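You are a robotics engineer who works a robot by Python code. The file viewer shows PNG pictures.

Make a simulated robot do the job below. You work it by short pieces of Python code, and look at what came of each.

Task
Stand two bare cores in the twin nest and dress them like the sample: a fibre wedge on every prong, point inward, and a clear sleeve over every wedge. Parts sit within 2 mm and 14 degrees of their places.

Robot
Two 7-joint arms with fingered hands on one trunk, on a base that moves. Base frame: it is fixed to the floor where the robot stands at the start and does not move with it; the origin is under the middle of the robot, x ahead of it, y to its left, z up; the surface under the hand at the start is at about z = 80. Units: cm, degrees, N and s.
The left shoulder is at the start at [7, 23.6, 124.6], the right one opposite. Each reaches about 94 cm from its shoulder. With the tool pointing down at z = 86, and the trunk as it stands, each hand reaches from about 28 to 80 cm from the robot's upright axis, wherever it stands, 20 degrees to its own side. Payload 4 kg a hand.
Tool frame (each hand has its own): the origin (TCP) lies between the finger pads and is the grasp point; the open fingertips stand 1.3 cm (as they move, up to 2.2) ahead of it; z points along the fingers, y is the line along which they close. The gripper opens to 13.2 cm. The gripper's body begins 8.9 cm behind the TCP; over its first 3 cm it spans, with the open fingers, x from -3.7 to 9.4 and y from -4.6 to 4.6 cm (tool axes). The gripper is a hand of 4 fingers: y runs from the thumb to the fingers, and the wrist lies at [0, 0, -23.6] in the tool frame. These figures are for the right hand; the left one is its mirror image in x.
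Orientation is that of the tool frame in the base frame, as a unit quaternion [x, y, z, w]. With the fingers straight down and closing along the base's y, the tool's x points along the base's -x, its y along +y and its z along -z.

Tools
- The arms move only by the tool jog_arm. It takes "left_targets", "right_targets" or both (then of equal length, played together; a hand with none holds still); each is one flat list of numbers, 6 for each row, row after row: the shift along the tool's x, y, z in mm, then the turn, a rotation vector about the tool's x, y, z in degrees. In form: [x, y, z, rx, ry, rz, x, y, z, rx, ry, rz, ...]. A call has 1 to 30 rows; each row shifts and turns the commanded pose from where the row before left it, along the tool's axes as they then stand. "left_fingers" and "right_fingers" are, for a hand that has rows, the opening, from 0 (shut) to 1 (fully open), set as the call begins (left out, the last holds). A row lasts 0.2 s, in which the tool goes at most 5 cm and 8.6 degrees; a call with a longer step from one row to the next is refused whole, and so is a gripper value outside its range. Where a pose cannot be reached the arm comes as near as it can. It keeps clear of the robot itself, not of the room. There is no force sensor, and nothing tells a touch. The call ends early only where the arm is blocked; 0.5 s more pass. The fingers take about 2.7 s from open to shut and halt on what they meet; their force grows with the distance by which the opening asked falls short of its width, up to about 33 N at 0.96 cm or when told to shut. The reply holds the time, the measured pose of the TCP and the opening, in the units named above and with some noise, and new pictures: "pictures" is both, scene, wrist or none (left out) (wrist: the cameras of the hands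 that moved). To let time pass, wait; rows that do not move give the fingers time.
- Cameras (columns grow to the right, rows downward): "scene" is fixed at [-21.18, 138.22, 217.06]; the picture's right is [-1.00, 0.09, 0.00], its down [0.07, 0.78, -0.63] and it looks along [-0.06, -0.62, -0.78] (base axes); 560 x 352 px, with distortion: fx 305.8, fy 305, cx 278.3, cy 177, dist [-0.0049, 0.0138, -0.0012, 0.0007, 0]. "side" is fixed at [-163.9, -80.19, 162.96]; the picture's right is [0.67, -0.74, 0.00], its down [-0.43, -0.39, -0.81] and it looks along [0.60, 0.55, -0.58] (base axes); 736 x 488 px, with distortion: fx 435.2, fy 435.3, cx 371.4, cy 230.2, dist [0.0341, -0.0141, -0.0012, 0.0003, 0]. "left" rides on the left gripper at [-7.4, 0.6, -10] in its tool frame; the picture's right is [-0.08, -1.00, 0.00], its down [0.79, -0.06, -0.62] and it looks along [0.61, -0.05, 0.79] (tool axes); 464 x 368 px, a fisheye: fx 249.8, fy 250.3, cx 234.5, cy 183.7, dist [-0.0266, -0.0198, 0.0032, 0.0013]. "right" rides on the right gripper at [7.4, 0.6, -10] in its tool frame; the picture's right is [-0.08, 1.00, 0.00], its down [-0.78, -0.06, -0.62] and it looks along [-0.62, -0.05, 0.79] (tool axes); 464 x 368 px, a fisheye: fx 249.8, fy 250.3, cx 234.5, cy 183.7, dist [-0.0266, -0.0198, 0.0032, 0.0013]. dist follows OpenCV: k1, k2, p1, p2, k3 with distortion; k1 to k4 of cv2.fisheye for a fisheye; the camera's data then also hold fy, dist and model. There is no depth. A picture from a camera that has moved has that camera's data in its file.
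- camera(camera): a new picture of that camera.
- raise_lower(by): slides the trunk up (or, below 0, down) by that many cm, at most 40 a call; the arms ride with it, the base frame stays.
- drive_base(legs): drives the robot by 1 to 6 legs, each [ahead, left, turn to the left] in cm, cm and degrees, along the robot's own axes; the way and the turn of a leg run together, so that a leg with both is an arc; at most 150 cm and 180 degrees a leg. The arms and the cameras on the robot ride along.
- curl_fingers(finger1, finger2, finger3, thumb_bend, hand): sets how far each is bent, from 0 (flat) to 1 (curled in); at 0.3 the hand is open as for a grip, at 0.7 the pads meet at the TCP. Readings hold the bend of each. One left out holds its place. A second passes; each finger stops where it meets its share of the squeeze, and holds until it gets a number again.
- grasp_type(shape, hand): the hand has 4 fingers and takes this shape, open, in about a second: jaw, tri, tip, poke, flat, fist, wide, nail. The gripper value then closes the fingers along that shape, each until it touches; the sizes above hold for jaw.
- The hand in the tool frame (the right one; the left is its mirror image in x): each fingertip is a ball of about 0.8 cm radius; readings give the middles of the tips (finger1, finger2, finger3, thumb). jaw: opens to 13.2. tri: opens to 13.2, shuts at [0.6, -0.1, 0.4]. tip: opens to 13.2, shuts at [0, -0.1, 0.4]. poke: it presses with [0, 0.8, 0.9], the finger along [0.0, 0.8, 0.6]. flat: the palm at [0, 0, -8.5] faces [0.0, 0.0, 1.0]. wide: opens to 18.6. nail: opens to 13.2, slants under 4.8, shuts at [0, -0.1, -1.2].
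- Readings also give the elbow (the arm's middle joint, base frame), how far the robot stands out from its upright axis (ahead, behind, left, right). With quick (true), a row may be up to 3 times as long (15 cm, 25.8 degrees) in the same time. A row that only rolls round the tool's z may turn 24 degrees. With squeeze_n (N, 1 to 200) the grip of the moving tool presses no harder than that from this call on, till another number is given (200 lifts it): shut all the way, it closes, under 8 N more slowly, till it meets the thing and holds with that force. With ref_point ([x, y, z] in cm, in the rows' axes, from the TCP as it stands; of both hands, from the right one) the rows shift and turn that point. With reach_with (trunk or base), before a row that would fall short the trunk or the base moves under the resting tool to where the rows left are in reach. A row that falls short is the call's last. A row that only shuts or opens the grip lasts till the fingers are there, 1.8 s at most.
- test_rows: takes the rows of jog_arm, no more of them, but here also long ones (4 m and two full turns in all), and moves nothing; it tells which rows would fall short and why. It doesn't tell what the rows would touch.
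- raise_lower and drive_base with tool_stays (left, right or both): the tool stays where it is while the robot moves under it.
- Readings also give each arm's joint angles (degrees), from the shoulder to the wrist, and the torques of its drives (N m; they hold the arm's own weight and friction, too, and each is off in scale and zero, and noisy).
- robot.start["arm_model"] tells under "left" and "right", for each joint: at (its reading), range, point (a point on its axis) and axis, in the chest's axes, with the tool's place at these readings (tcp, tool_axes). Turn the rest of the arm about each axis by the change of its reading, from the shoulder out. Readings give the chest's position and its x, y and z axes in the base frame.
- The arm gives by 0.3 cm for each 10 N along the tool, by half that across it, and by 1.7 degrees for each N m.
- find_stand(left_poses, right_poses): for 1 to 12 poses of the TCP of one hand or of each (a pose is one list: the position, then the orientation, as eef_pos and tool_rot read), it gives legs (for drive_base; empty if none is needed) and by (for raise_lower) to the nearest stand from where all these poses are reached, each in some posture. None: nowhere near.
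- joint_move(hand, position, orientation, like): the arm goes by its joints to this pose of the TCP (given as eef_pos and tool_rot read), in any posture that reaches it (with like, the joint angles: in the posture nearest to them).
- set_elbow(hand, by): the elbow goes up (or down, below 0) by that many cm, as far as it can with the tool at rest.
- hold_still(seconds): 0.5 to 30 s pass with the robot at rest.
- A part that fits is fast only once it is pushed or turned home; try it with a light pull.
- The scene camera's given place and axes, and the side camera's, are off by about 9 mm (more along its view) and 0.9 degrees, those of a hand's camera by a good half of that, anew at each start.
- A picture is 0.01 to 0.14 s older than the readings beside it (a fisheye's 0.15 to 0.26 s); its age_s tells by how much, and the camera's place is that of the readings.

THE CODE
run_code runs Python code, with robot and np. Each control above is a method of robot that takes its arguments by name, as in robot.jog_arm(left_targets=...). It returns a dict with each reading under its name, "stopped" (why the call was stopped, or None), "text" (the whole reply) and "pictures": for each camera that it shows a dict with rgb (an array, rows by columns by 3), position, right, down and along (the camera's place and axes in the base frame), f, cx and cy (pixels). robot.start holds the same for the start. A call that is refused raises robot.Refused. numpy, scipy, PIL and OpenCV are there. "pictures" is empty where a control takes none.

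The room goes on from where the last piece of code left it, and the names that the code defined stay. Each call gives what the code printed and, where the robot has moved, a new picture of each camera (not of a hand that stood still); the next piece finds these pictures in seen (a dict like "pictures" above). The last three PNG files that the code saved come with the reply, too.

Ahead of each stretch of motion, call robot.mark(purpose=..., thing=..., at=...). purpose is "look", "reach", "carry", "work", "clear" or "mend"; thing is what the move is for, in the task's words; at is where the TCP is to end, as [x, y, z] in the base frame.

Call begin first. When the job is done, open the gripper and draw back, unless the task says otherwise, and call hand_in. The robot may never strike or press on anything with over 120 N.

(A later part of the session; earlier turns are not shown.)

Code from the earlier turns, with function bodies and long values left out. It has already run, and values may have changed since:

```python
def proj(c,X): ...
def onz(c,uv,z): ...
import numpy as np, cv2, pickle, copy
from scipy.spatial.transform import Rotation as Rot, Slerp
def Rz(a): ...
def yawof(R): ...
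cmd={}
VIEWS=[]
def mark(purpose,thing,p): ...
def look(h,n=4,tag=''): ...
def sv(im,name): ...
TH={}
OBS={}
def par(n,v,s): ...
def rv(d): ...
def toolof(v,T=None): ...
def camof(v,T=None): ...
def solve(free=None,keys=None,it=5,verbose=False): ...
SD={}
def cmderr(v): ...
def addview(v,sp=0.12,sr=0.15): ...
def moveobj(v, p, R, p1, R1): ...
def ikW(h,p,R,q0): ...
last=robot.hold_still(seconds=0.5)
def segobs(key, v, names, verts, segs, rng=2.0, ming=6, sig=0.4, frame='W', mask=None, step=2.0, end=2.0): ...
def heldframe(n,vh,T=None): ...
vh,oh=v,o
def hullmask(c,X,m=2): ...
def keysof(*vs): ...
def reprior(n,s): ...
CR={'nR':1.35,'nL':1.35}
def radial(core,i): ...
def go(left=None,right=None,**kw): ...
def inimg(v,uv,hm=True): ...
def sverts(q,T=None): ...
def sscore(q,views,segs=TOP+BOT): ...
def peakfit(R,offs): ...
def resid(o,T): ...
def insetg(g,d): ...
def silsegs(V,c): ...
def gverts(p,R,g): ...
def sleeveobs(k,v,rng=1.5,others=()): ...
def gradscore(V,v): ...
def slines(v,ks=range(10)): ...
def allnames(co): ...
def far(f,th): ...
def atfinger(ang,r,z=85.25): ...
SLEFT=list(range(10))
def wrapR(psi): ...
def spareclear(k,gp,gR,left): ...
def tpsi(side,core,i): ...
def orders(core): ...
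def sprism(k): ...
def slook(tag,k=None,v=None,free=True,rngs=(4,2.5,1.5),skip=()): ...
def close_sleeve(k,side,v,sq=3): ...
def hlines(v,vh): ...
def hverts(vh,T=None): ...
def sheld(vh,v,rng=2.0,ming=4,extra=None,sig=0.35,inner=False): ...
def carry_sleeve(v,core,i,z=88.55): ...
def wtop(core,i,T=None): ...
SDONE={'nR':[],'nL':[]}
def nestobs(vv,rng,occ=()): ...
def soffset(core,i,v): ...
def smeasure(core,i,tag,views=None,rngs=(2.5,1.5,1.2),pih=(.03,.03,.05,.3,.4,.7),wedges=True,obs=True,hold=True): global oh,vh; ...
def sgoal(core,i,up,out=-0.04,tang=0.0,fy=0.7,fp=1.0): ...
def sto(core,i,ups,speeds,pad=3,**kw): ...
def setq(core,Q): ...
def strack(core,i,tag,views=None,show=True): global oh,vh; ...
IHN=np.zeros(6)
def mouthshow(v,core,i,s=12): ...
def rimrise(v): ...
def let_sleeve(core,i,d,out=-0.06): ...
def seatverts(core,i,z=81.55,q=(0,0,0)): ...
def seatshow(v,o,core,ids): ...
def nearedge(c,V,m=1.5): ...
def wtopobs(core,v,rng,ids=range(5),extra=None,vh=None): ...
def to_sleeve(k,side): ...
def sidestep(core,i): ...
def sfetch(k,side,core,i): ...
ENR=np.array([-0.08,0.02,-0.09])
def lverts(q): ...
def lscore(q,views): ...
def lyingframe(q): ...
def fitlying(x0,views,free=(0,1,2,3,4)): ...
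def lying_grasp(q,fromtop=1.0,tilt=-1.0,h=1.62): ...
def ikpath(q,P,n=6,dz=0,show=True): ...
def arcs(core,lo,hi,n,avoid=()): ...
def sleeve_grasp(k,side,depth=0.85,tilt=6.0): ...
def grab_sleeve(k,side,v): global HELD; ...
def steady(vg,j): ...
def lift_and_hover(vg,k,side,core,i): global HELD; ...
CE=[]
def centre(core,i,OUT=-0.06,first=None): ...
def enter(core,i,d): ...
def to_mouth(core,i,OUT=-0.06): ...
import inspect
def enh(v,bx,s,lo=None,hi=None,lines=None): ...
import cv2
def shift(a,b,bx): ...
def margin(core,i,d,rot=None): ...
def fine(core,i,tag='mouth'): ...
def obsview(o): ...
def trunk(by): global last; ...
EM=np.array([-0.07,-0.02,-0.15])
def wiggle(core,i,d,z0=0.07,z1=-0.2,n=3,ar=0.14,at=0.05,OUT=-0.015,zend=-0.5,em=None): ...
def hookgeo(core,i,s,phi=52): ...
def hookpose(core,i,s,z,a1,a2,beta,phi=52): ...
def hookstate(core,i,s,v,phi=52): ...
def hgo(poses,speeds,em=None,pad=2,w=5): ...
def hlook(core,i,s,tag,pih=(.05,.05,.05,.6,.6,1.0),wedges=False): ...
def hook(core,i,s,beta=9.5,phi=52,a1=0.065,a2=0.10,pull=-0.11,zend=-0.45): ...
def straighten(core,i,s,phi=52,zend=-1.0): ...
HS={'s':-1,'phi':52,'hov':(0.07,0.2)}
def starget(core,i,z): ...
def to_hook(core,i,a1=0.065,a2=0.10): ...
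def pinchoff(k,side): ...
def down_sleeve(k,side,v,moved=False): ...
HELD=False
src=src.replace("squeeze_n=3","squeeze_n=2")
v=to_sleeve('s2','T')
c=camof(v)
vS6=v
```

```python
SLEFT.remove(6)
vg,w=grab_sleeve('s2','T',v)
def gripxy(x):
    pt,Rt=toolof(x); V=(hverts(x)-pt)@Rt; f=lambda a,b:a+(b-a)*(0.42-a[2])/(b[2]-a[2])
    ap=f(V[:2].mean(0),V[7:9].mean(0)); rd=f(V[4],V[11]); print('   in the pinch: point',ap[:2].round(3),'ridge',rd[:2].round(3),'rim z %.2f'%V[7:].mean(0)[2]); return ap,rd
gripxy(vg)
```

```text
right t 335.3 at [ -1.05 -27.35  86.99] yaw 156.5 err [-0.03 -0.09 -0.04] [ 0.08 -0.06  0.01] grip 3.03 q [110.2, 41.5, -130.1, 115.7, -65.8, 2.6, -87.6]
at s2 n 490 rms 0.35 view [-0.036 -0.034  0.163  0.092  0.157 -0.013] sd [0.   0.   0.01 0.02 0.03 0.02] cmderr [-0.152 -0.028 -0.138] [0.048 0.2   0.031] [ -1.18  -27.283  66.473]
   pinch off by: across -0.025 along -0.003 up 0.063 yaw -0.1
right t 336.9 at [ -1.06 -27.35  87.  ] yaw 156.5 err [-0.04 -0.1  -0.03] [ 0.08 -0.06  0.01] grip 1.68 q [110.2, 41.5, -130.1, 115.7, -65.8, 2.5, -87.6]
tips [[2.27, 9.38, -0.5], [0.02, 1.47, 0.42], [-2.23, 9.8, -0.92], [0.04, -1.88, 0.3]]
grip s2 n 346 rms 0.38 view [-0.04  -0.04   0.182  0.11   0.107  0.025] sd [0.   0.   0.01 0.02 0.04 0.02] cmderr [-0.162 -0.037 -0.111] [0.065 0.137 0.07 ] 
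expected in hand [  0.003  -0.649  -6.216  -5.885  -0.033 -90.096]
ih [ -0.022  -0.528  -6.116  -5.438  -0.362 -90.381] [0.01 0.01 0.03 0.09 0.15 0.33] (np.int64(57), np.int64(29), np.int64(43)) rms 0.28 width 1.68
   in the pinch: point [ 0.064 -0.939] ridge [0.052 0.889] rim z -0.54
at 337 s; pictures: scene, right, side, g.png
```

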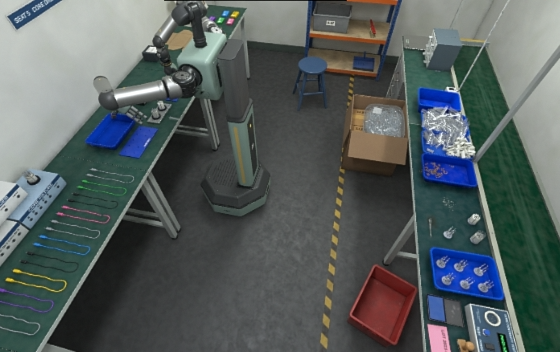

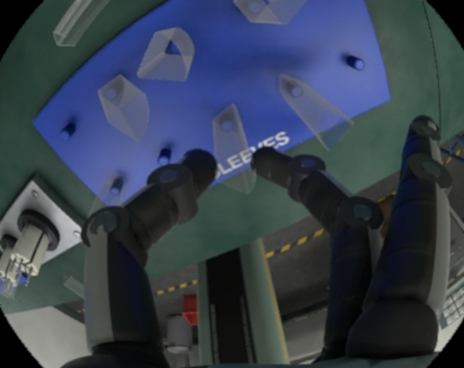

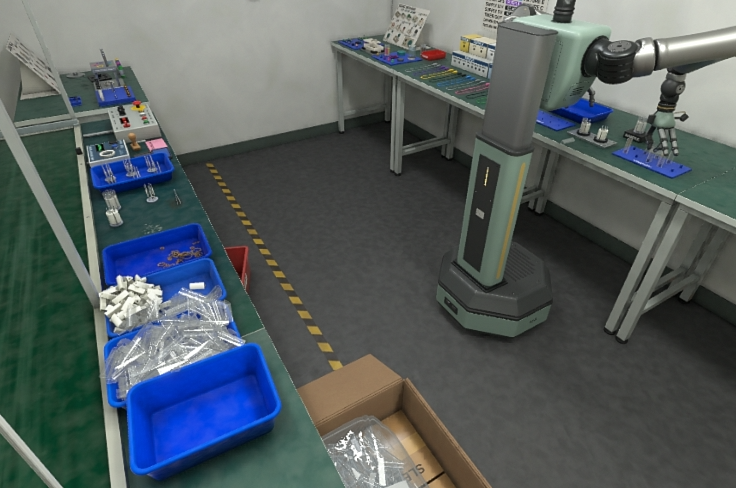

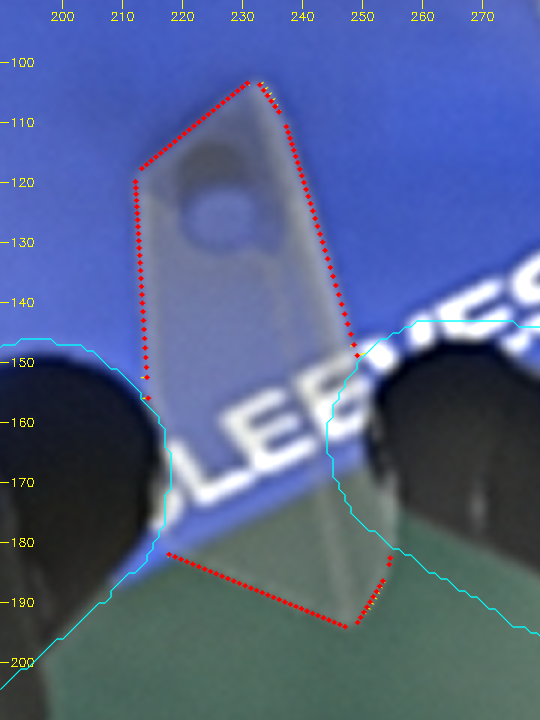

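```python
def inhand(tag,j=-1,pr=(.06,.08,.05,1.2,1.2,3)):
    v2=look('right',4,tag=tag); addview(v2); k=TH['ih'].copy(); reprior('ih',list(pr))
    om=[hullmask(camof(v2),sprism(i),1.0) for i in SLEFT if i!=j]
    def ex(X,uv,c):
        m=np.zeros(len(uv),bool)
        for f in om: m|=f(uv)
        return m
    for rng in(3,1.3): sheld(v2,v2,rng,2.5,extra=ex); solve(['ih'],keysof(v2),it=4)
    for kk in keysof(v2): OBS.pop(kk)
    print(tag,'ih',TH['ih'].round(2),'change',(TH['ih']-k).round(2),'width',last['right_grip_width']); gripxy(v2); return v2
v2,ch=steady(vg,2); gripxy(v2)
p0,R0=cmd['right']; mark('carry','clear sleeve',np.r_[TH['nL'][:2]+1.1*radial('nL',3)[0][:2],90.2])
go(right=[(p0+[0,0,0.6],R0,0.2)],ease=False,pad=3)
v3=inhand('lift .6',2); sv(np.hstack([enh(x,(195,95,280,205),6,10,200) for x in(vg,v2,v3)]),'a.png')
```

```text
steady? change [ 0.01  0.03  0.02  0.06 -0.11 -0.18] tips [[2.27, 9.38, -0.5], [0.02, 1.47, 0.42], [-2.23, 9.8, -0.92], [0.04, -1.88, 0.3]]
   in the pinch: point [ 0.071 -0.913] ridge [0.053 0.915] rim z -0.57
right t 338.9 at [ -1.13 -27.33  87.54] yaw 156.5 err [-0.11 -0.08 -0.09] [ 0.08 -0.06  0.01] grip 1.68 q [111.0, 41.6, -129.7, 116.0, -66.4, 3.2, -87.4]
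lift .6 ih [ -0.03  -0.49  -6.05  -5.32  -0.63 -90.38] change [-0.02  0.01  0.04  0.06 -0.16  0.19] width 1.68
   in the pinch: point [ 0.101 -0.916] ridge [0.09  0.911] rim z -0.61
at 339 s; pictures: scene, right, side, a.png
```

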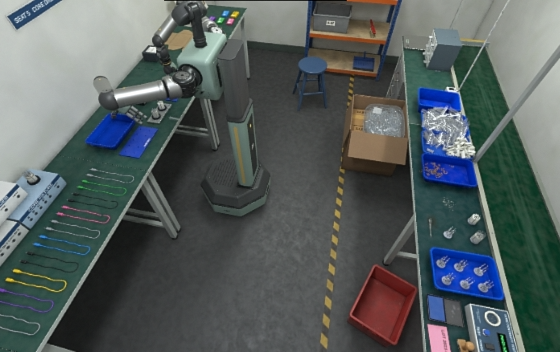

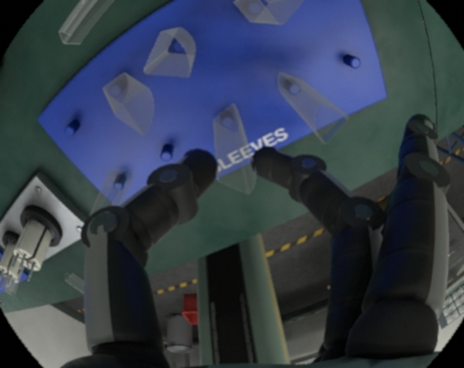

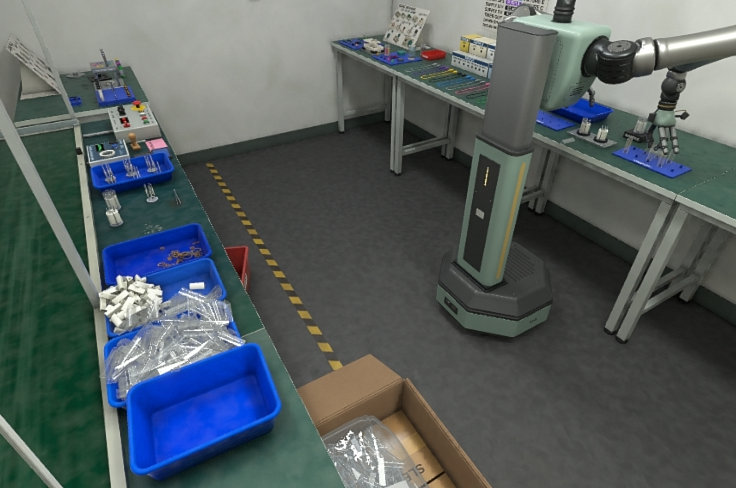

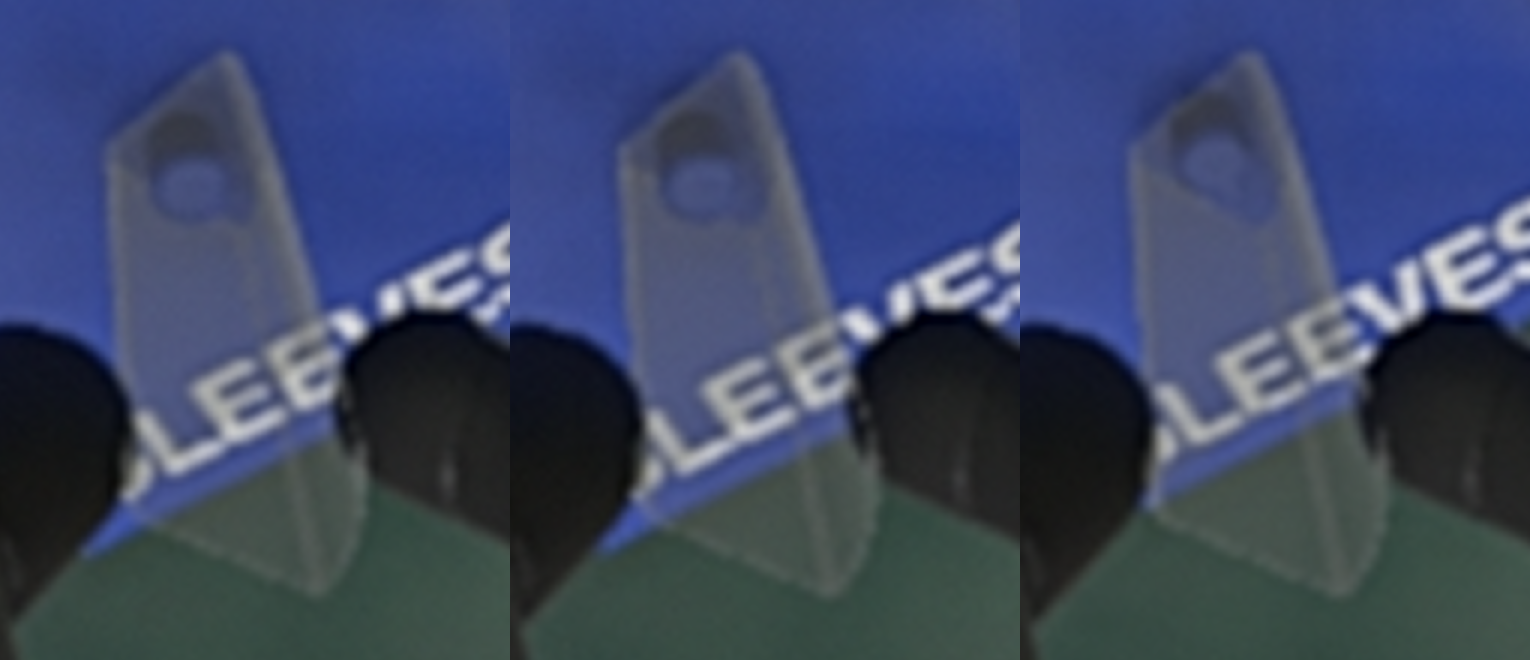

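```python
robot.hold_still(seconds=1.5); v4=look('right',6,tag='steady2')
sh=[shift(v3,v4,b) for b in((205,100,240,122),(225,184,258,198))]; print(sh)
assert max(np.abs(s_[0]).max() for s_ in sh)<0.35
def carry_sleeve(v,core,i,z=88.9,vmax=2.6):
    p0,R0=cmd['right']; p,R=heldframe('ih',v); tp,tR=moveobj(v,p,R,*starget(core,i,z)); tp=tp+cmderr(v)[0]-ENR
    S_=Slerp([0,1],Rot.from_matrix([R0,tR])); Ri=lambda t:S_(t).as_matrix()
    d=tp[:2]-p0[:2]; D=np.linalg.norm(d); u=d/D; zt=tp[2]+0.6
    mark('carry','clear sleeve',tp-[0,0,4.6])
    W_=[(np.r_[p0[:2],88.9],R0,0.5),(np.r_[p0[:2],90.3],R0,0.9),(np.r_[p0[:2]+0.2*u,zt-2.0],R0,1.5),(np.r_[p0[:2]+1.0*u,zt-0.7],Ri(0.6/D),1.6),(np.r_[p0[:2]+3.0*u,zt],Ri(2.6/D),2.0),(np.r_[tp[:2]-3*u,zt],Ri(1-2.5/D),vmax),(np.r_[tp[:2]-1.0*u,zt-0.2],Ri(1-0.6/D),1.5),(tp,tR,0.8)]
    go(right=W_,pad=2,w=6); print('yaw',yawof(tR))
def hover(v,k,core,i):
    global HELD
    if int(k[1]) in SLEFT: SLEFT.remove(int(k[1]))
    HELD=True; carry_sleeve(v,core,i); assert last['right_grip_width']>0.9,'lost'
    r=smeasure(core,i,'hover s %s%d'%(core,i),pih=(.04,.06,.05,.6,.5,1.0)); gripxy(vh); hookstate(core,i,HS['s'],vh,HS['phi']); return r
TH['ih'][:]=[-0.022,-0.51,-6.10,-5.4,-0.45,-90.45]
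HS.update(s=1,phi=52,hov=(0.07,0.2))
d,rot=hover(v3,'s2','nL',3)
```

```text
[(array([ 0.  , -0.08]), 0.999), (array([-0.  ,  0.01]), 0.999)]
right t 345.9 at [ 0.39  2.61 95.06] yaw 162.3 err [ 0.06  0.04 -0.05] [ 0.09  0.04 -0.21] grip 1.69 q [108.4, 6.2, -110.8, 96.0, -66.5, 22.5, -72.3]
yaw 162.47563779901992
hover s nL3 ih [ -0.074  -0.476  -6.123  -5.176   0.176 -90.48 ] sd [0.01 0.01 0.02 0.12 0.14 0.37] core [ 0.066  4.688 34.434] zw 86.179 rms 0.20 0.40 0.38 cmderr [-0.108  0.08  -0.102]
   wedges [[-0.03, 0.05, -0.88], [0.03, -0.01, 0.3], [-0.02, 0.02, -1.39], [-0.08, -0.06, 1.39], [-0.08, 0.02, 5.33]]
   sleeve foot against wedge top: out 0.106 tang 0.191 up 2.750 | lean -6.9 5.7 | yaw 1.1 (wedge 1.4)
   in the pinch: point [ 0.065 -0.913] ridge [0.049 0.914] rim z -0.54
   hook corner: flank 0.088 back 0.155 up 2.601 | lean 8.9 side -0.3 | yaw 0.0
at 346 s; pictures: scene, right, side, m.png
```

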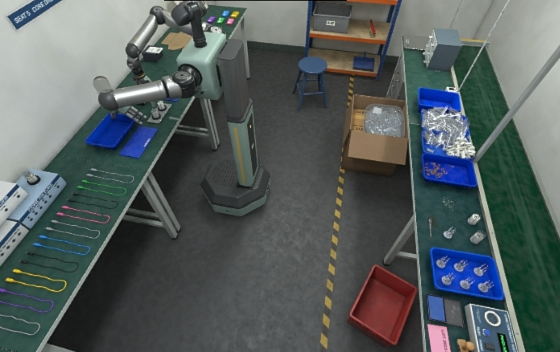

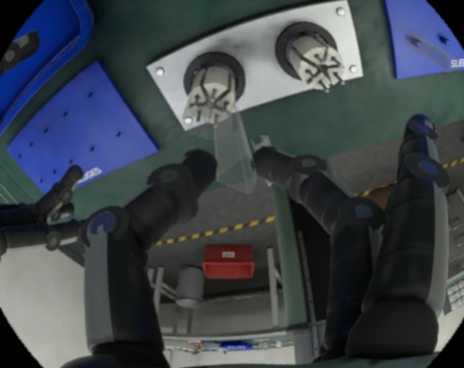

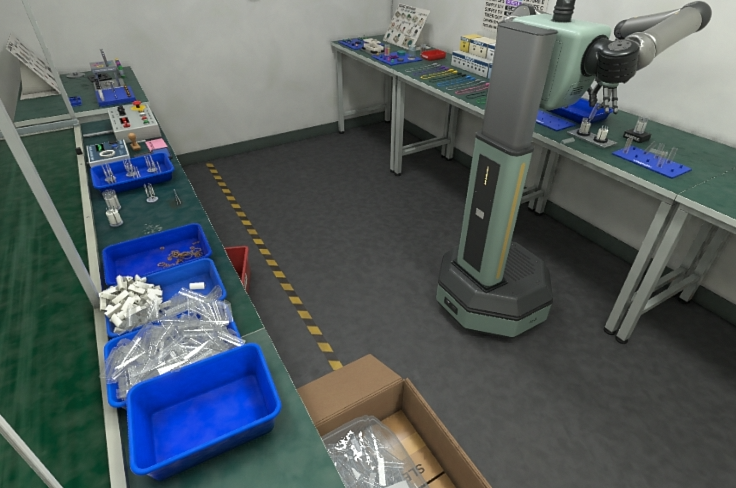

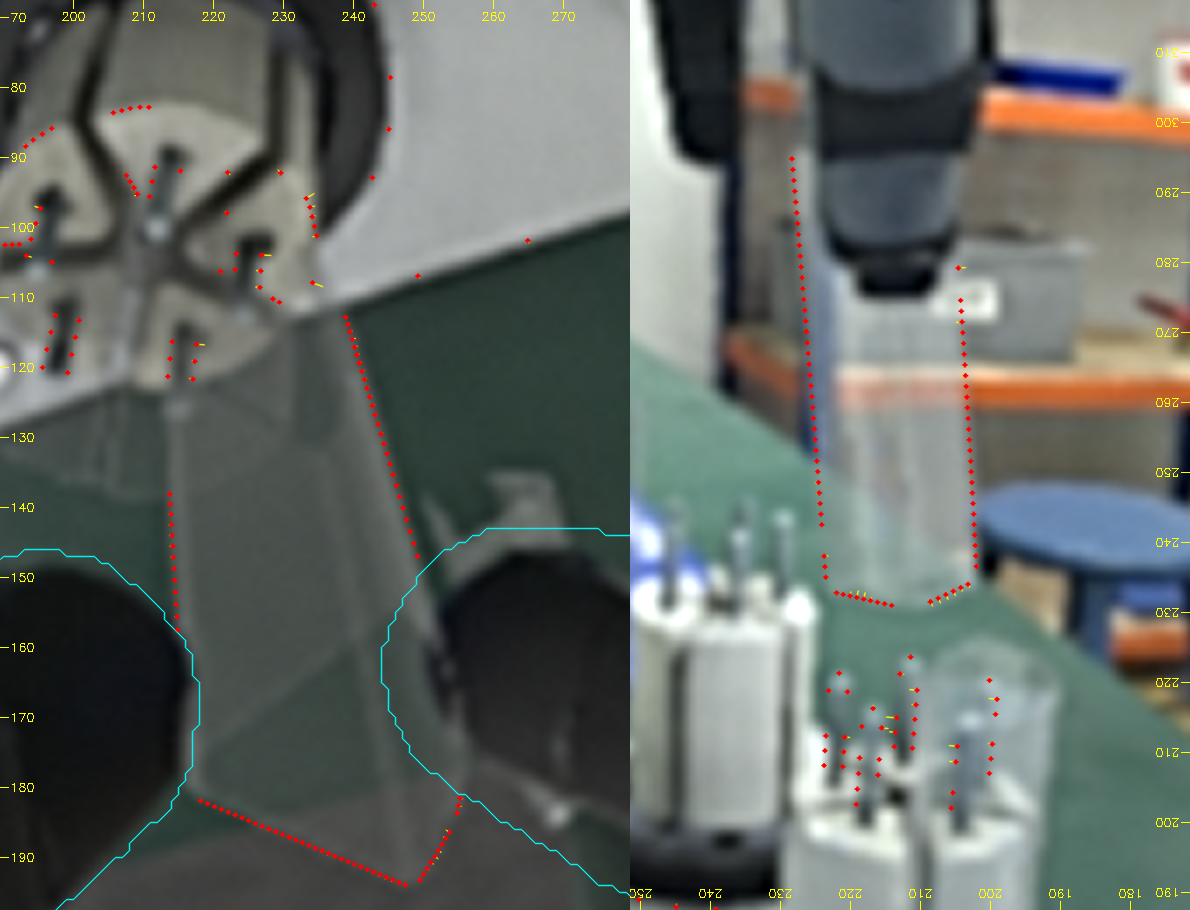

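```python
def to_hook(core,i,a1=0.065,a2=0.10):
    s,phi=HS['s'],HS['phi']; CE[:]=[cmderr(vh)[0]]
    hgo([hookpose(core,i,s,*x,9.5,phi) for x in((2.15,*HS['hov']),(1.3,*HS['hov']),(0.6,a1,a2),(0.33,a1,a2))],[0.3,0.4,0.4,0.25],em=0.3*CE[0]+0.7*EM,pad=2)
    return hlook(core,i,s,'lean %s%d'%(core,i),pih=(.04,.04,.04,.4,.4,.8),wedges=False)
def hook(core,i,beta=9.5,a1=0.065,a2=0.10,pull=-0.11,zend=-0.45):
    s,phi=HS['s'],HS['phi']; path=((0.05,a1,a2),(-0.14,a1-0.005,a2-0.03),(-0.21,pull,pull),(-0.33,pull,pull),(zend,0.5*pull,0.5*pull))
    tq=last['right_joint torques']; hgo([hookpose(core,i,s,*x,beta,phi) for x in path],[0.2,0.1,0.12,0.1,0.12],em=0.5*np.mean(CE,0)+0.5*EM,pad=2)
    d,sl=strack(core,i,'hooked'); rr=rimrise(vh); dq=(np.array(last['right_joint torques'])-tq).round(2); print('   rim',rr,'torque change',dq); hs=hookstate(core,i,s,vh,phi); CE.append(cmderr(vh)[0])
    return d,(rr[2]<0.08 and dq[0]>-0.8)
hs=to_hook('nL',3)
```

```text
right t 348.3 at [ 0.19  2.72 92.78] yaw 162.2 err [-0.12  0.06 -0.1 ] [-0.29 -0.05 -0.23] grip 1.69 q [106.1, 5.4, -112.1, 95.0, -65.5, 21.0, -72.7]
lean nL3 ih [ -0.079  -0.478  -6.133  -5.199   0.3   -90.797] sd [0.02 0.01 0.02 0.12 0.19 0.36] core [ 0.07   4.697 34.072] zw 86.167 rms 0.22 0.52 0.47 cmderr [-0.246  0.043 -0.134]
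   wedges [[-0.03, 0.05, -0.92], [0.03, -0.01, 0.3], [-0.02, 0.02, -1.39], [-0.09, -0.07, 1.1], [-0.07, 0.01, 4.92]]
   sleeve foot against wedge top: out 0.139 tang -0.009 up 0.489 | lean -7.4 5.3 | yaw 1.1 (wedge 1.1)
   j1 torque 29.1
   hook corner: flank -0.089 back 0.114 up 0.335 | lean 9.0 side 0.3 | yaw 0.3
at 348 s; pictures: scene, right, side, m.png
```

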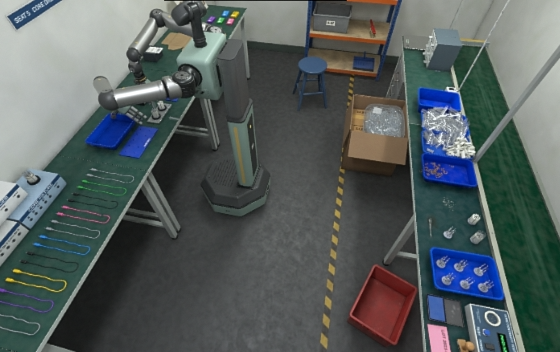

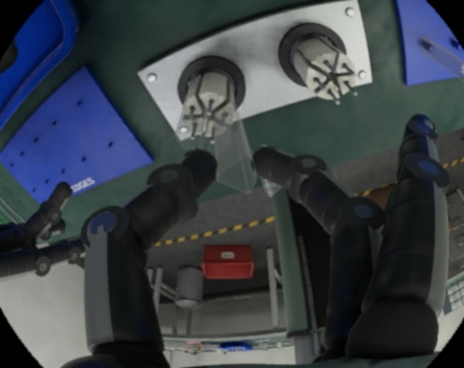

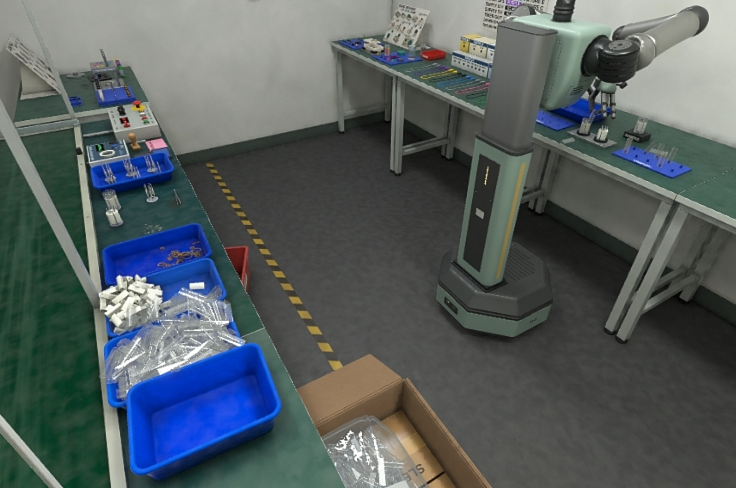

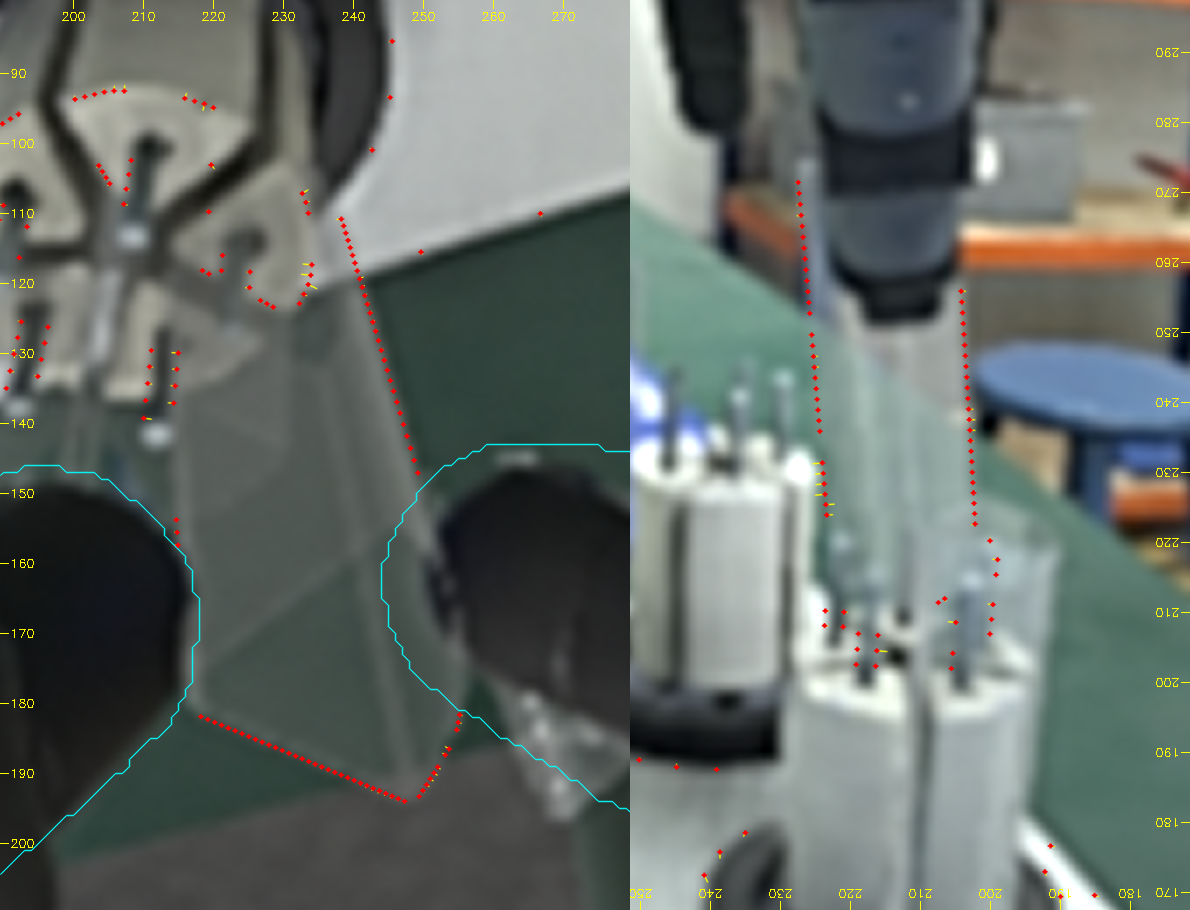

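```python
def hook(core,i,beta=9.5,a1=0.07,a2=0.10,pull=-0.11,zend=-0.45):
    s,phi=HS['s'],HS['phi']; path=((0.17,a1,a2),(0.0,a1,a2),(-0.14,a1-0.005,a2-0.03),(-0.21,pull,pull),(-0.33,pull,pull),(zend,0.5*pull,0.5*pull))
    tq=last['right_joint torques']; hgo([hookpose(core,i,s,*x,beta,phi) for x in path],[0.15,0.12,0.1,0.12,0.1,0.12],em=0.6*np.mean(CE,0)+0.4*EM,pad=2)
    d,sl=strack(core,i,'hooked'); rr=rimrise(vh); dq=(np.array(last['right_joint torques'])-tq).round(2); print('   rim',rr,'torque change',dq); hs=hookstate(core,i,s,vh,phi); CE.append(cmderr(vh)[0])
    return d,(rr[2]<0.08 and dq[0]>-0.8)
d,ok=hook('nL',3,a1=0.08); print(ok)
```

```text
right t 350.8 at [ 0.21  2.79 92.02] yaw 162.2 err [ 0.02 -0.   -0.07] [-0.33 -0.06  0.02] grip 1.69 q [105.2, 5.4, -112.4, 94.7, -64.8, 20.4, -72.9]
hooked core moved [ 0.007 -0.03  -0.537] cmderr [-0.153  0.064 -0.107]
   sleeve foot against wedge top: out -0.055 tang -0.124 up -0.267 | lean -7.6 5.6 | yaw 1.7 (wedge 1.1)
   moved in the fingers: top [-0.08 -0.   -0.02] foot [ 0.19  0.03 -0.03] ih change [-0.17 -0.08 -0.01 -0.95  2.07  0.31]
   rim [ 0.   -0.03  0.04 -0.33  0.    1.09] torque change [-0.69  0.02  0.1   0.2   0.01 -0.02 -0.01]
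   hook corner: flank -0.068 back -0.099 up -0.427 | lean 9.4 side 0.2 | yaw 0.5
True
at 351 s; pictures: scene, right, side, m.png
```

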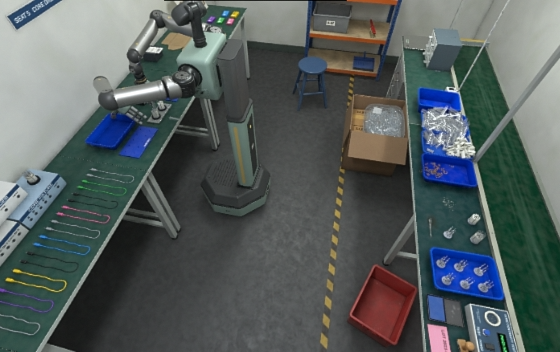

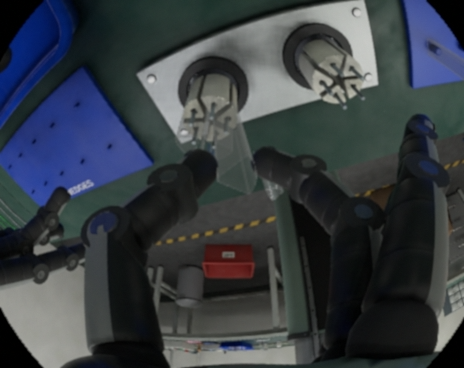

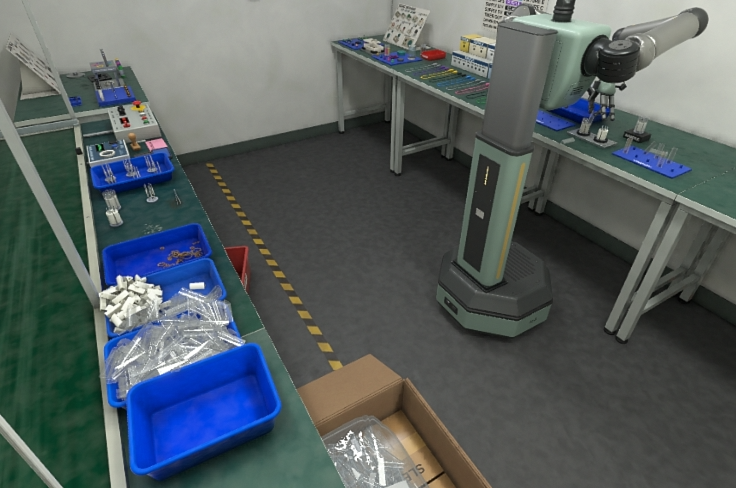

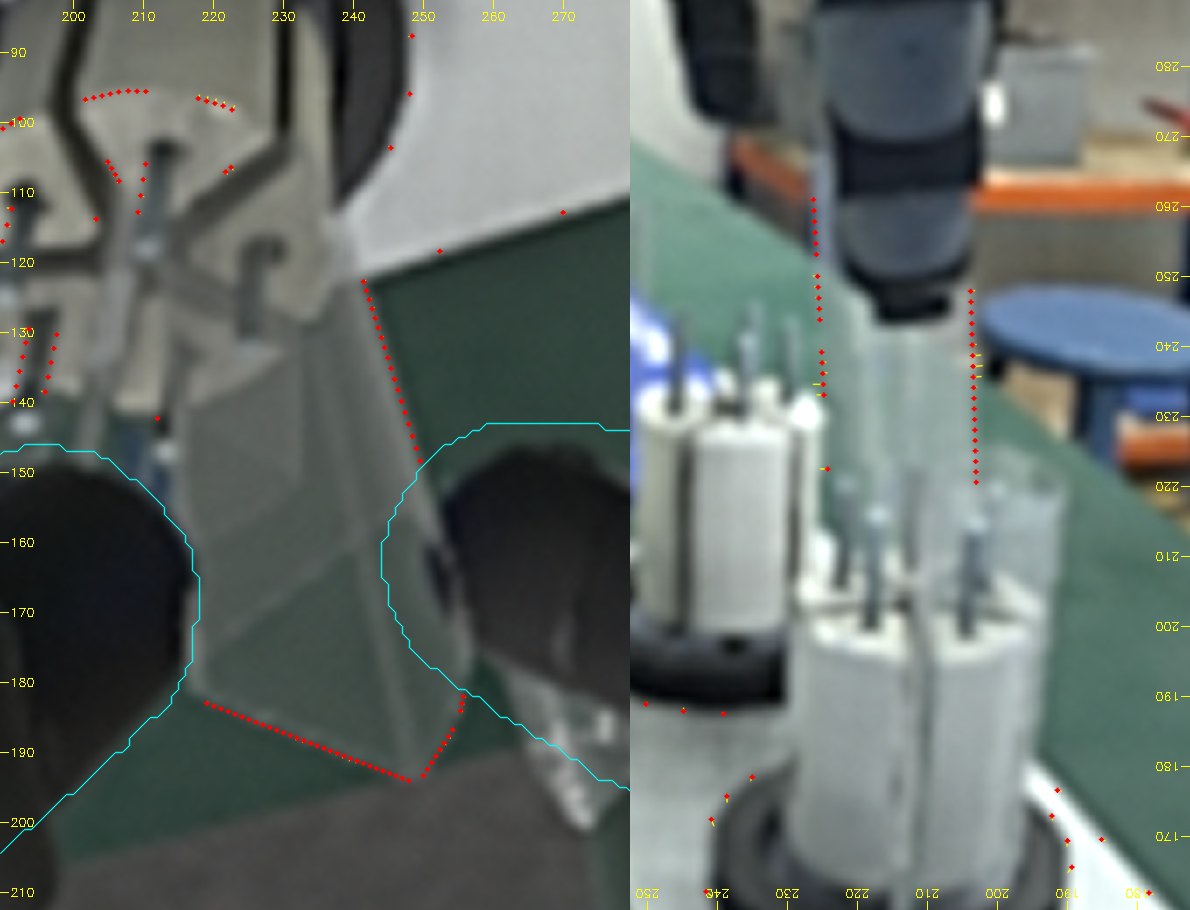

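```python
def straighten(core,i,zend=-1.0):
    s,phi=HS['s'],HS['phi']; TH['ih'][:]=0.4*TH['ih']+0.6*IHN; tq=last['right_joint torques']
    P_=[hookpose(core,i,s,*x,phi) for x in((-0.5,-0.05,-0.05,5.5),(-0.72,-0.01,-0.01,1.0),(zend,0,0,0))]
    if zend<-1.2: P_.insert(2,hookpose(core,i,s,-1.0,0,0,0,phi))
    hgo(P_,[0.25,0.3,0.3,0.5][:len(P_)],em=0.6*np.mean(CE,0)+0.4*EM,pad=3,w=2)
    d,sl=strack(core,i,'straight'); rr=rimrise(vh); print('   rim',rr,'torques',last['right_joint torques'],'before',tq); CE.append(cmderr(vh)[0]); return d,rr
d,rr=straighten('nL',3)
```

```text
right t 353.6 at [-0.32  3.54 91.36] yaw 161.1 err [-0.05 -0.06 -0.1 ] [-0.14 -0.   -0.22] grip 1.69 q [107.3, -2.7, -114.5, 92.6, -68.5, 19.5, -67.5]
straight core moved [-0.005 -0.03  -0.577] cmderr [-0.085 -0.002 -0.153]
   sleeve foot against wedge top: out -0.037 tang 0.043 up -1.024 | lean -0.1 0.2 | yaw 1.2 (wedge 1.1)
   moved in the fingers: top [ 0.08 -0.03  0.09] foot [-0.03  0.1   0.09] ih change [ 0.06 -0.07  0.1  -0.71 -1.18  0.08]
   rim [ 0.   -0.03  0.01 -0.27 -0.    0.13] torques [27.98, 2.64, 7.39, -2.29, -0.22, 0.15, 0.07] before [28.41, 1.34, 8.05, -1.88, 0.07, 0.16, 0.06]
at 354 s; pictures: scene, right, side, m.png
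```

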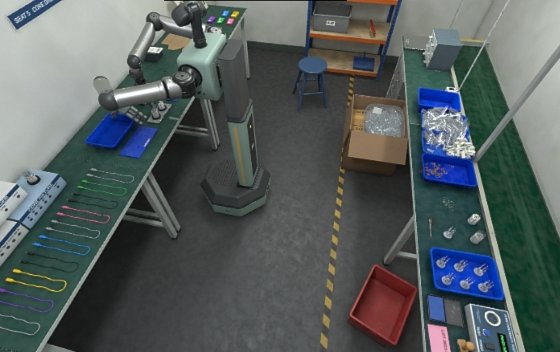

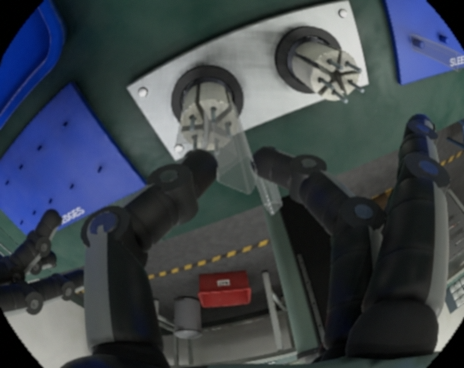

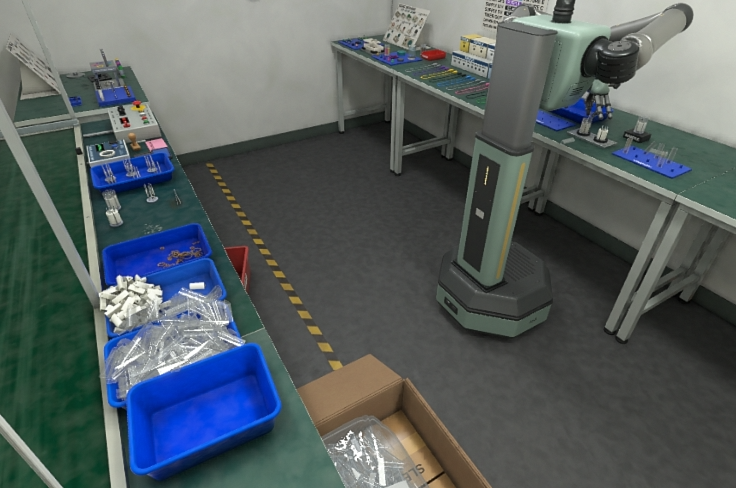

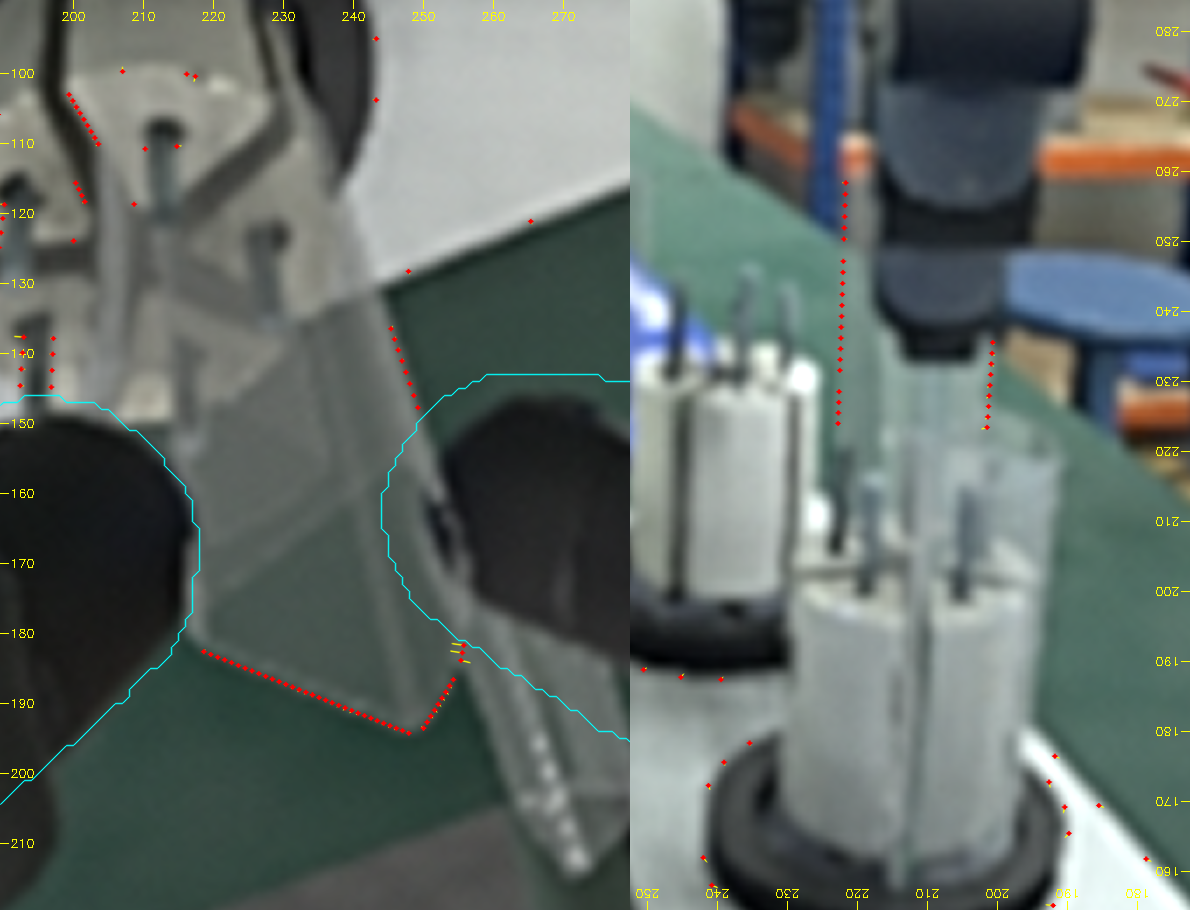

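```python
def let_sleeve(core,i):
    global HELD
    b,R0=cmd['right']; mark('clear','clear sleeve',b+[0,0,2.2])
    go(right=[cmd['right']],rf=0.19)
    go(right=[(b+[0,0,0.6],R0,0.6),(b+[0,0,2.2],R0,1.2)],ease=False,pad=2)
    if i not in SDONE[core]: SDONE[core].append(i)
    CR[core]=2.05; HELD=False
    v=look('right',8,tag='up s %s%d'%(core,i)); o=look('left',8,tag='obs up s'); addview(v); obsview(o)
    for rng in(4,2): nestobs(v,rng); solve(['v%d'%v['id']],keysof(v))
    nestobs(o,1.5); solve(['v%d'%o['id']],keysof(o))
    for k in keysof(v,o): OBS.pop(k)
    seatshow(v,o,core,SDONE[core]); return v,o
def finish(core,i,z=-2.0):
    hgo([hookpose(core,i,HS['s'],z,0,0,0)],[0.5],em=0.6*np.mean(CE,0)+0.4*EM,pad=2)
    d,sl=strack(core,i,'deep',show=False); rr=rimrise(vh); print(rr,last['right_joint torques'])
    assert d[2]<z+0.25 and rr[2]<0.15
    return let_sleeve(core,i)
v,o=finish('nL',3)
```

```text
right t 354.5 at [-0.25  3.54 90.35] yaw 161.2 err [ 0.04 -0.05 -0.11] [ 0.09  0.17 -0.11] grip 1.69 q [106.3, -3.0, -115.1, 92.2, -67.9, 18.6, -67.5]
deep core moved [ 0.018 -0.019 -0.432] cmderr [-0.136  0.063 -0.122]
   sleeve foot against wedge top: out -0.075 tang -0.060 up -1.988 | lean -0.1 0.3 | yaw 1.3 (wedge 1.1)
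   moved in the fingers: top [ 0.06 -0.02  0.08] foot [0.04 0.05 0.08] ih change [-0.02 -0.05  0.08 -0.49 -0.33  0.06]
[ 0.   -0.01  0.01 -0.08 -0.    0.17] [28.48, 2.7, 7.42, -1.95, -0.32, 0.07, 0.07]
right t 356.1 at [-0.25  3.53 90.35] yaw 161.2 err [ 0.04 -0.06 -0.11] [ 0.09  0.17 -0.11] grip 2.46 q [106.3, -3.0, -115.1, 92.2, -67.9, 18.6, -67.5]
right t 357.2 at [-0.46  3.38 92.67] yaw 161.2 err [-0.17 -0.21  0.01] [ 0.09  0.17 -0.11] grip 2.46 q [108.5, -2.0, -113.5, 93.6, -69.3, 20.3, -67.3]
at 357 s; pictures: scene, right, side, c.png, d.png
```

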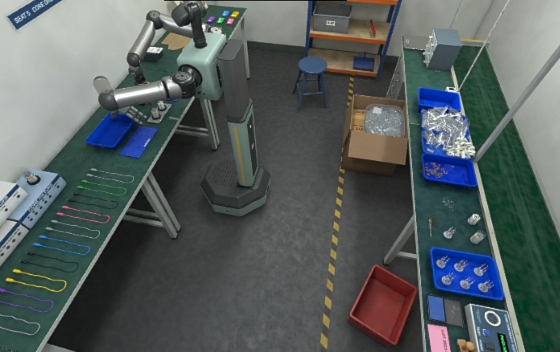

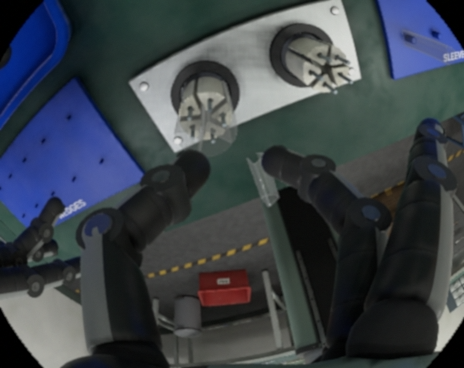

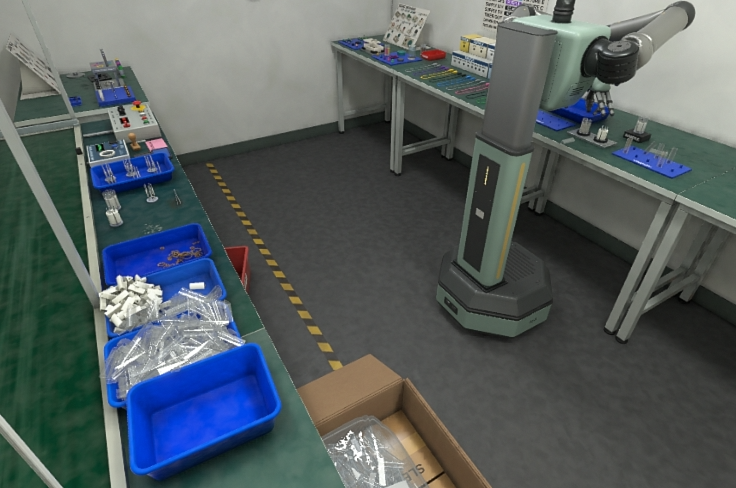

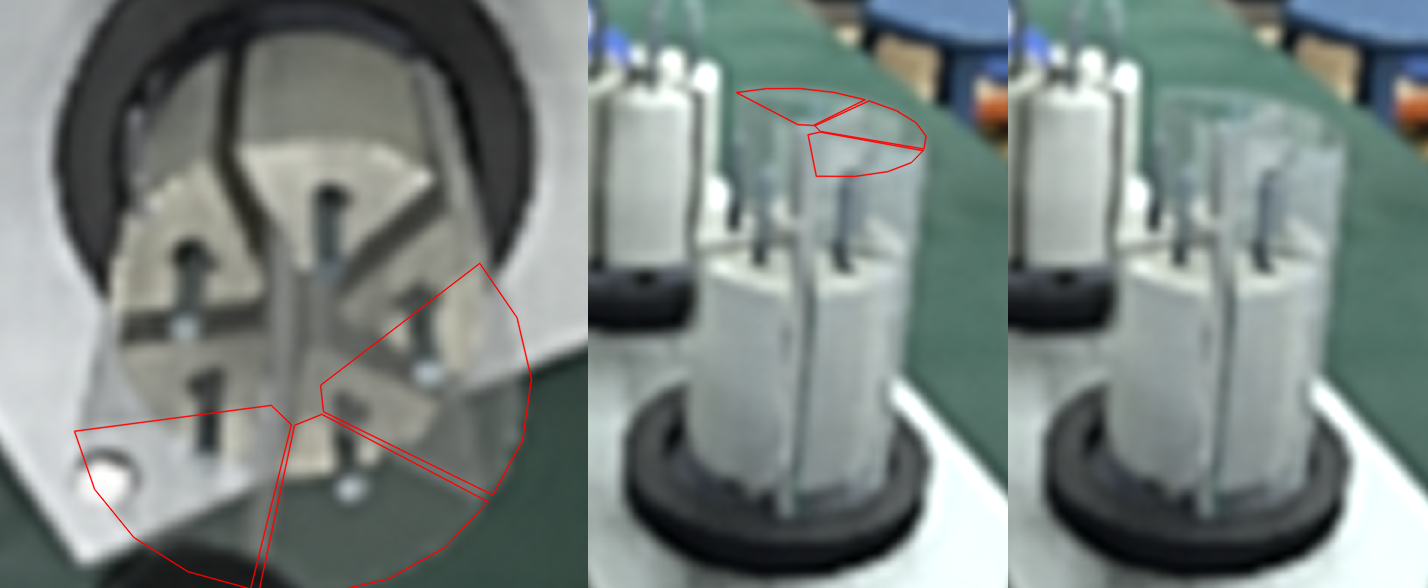

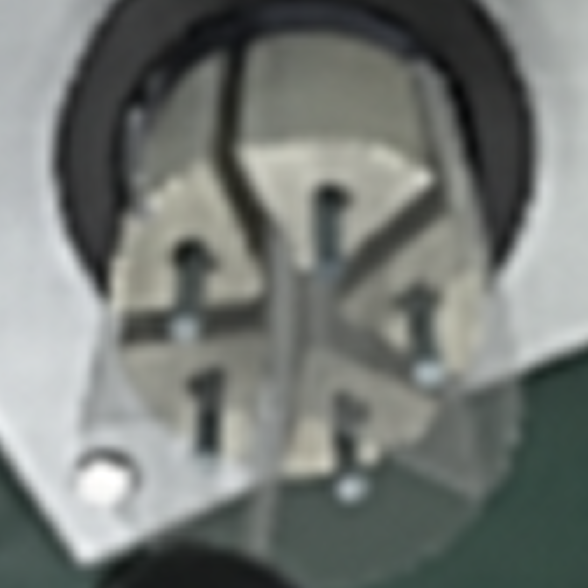

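```python
VL=list(VIEWS.values()) if isinstance(VIEWS,dict) else VIEWS
vA6=[x for x in VL if x.get('tag')=='grip s2'][-1]; oA6=o
def tframe(n,T=None):
    q=(T or TH)[n]; return q[:3].copy(),rv(np.r_[q[3:5],0])@Rz(q[5])
def tverts(n,T=None): return gverts(*tframe(n,T),(T or TH)['sg'])
def tobs(n,x,rng,ming=2.5,extra=None):
    c=camof(x); V=tverts(n); S_=silsegs(V,c)
    mk=lambda X,uv,c:(~inimg(x,uv,hm=True))|(extra(X,uv,c) if extra else False)
    return segobs(n+'s',x,[n],lambda T:tverts(n,T),S_,rng,ming,0.4,mask=mk,step=1.5)
ld=np.array([-0.45,-0.89,0]); par('t6',np.r_[4.85,-22.2,81.0,(23*np.cross([0,0,1],ld))[:2],52],[.3,.3,.2,4,4,8])
for rng in(6,4,2.5,1.5):
    n=[tobs('t6',x,rng) for x in(vS6,vA6)]+[tobs('t6',oA6,min(rng,2))]; ks=[k for k in keysof(vS6,vA6,oA6) if k[1]=='t6s']; solve(['t6'],ks,it=5)
print(TH['t6'],SD['t6'].round(2),n); V=tverts('t6'); print(V.round(2))
for k in keysof(vS6,vA6,oA6): OBS.pop(k)
def plines(c,V): return [proj(c,np.vstack([V[:7],V[:1]])),proj(c,np.vstack([V[7:],V[7:8]]))]+[proj(c,V[[j,j+7]]) for j in(0,1,2,6)]
ims=[]
for x in(vS6,vA6,oA6):
    c=camof(x); u=proj(c,V.mean(0)).round().astype(int).ravel(); ims.append(enh(x,(u[0]-36,u[1]-40,u[0]+36,u[1]+40),7,30,200,lines=plines(c,V)))
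sv(np.hstack(ims),'a.png')
```

```text
[  4.874 -22.082  81.006  24.581 -11.672  47.07 ] [0.01 0.01 0.02 0.07 0.09 0.26] [np.int64(79), np.int64(102), np.int64(46)]
[[  5.57 -21.56  81.4 ]
 [  5.38 -21.39  81.44]
 [  3.72 -21.65  80.95]
 [  3.94 -22.18  80.75]
 [  4.32 -22.64  80.63]
 [  4.83 -22.96  80.59]
 [  5.42 -23.13  80.64]
 [  4.26 -24.33  87.37]
 [  4.06 -24.16  87.41]
 [  2.41 -24.42  86.92]
 [  2.62 -24.95  86.72]
 [  3.   -25.41  86.59]
 [  3.52 -25.73  86.56]
 [  4.1  -25.9   86.61]]
at 357 s; pictures: a.png
```

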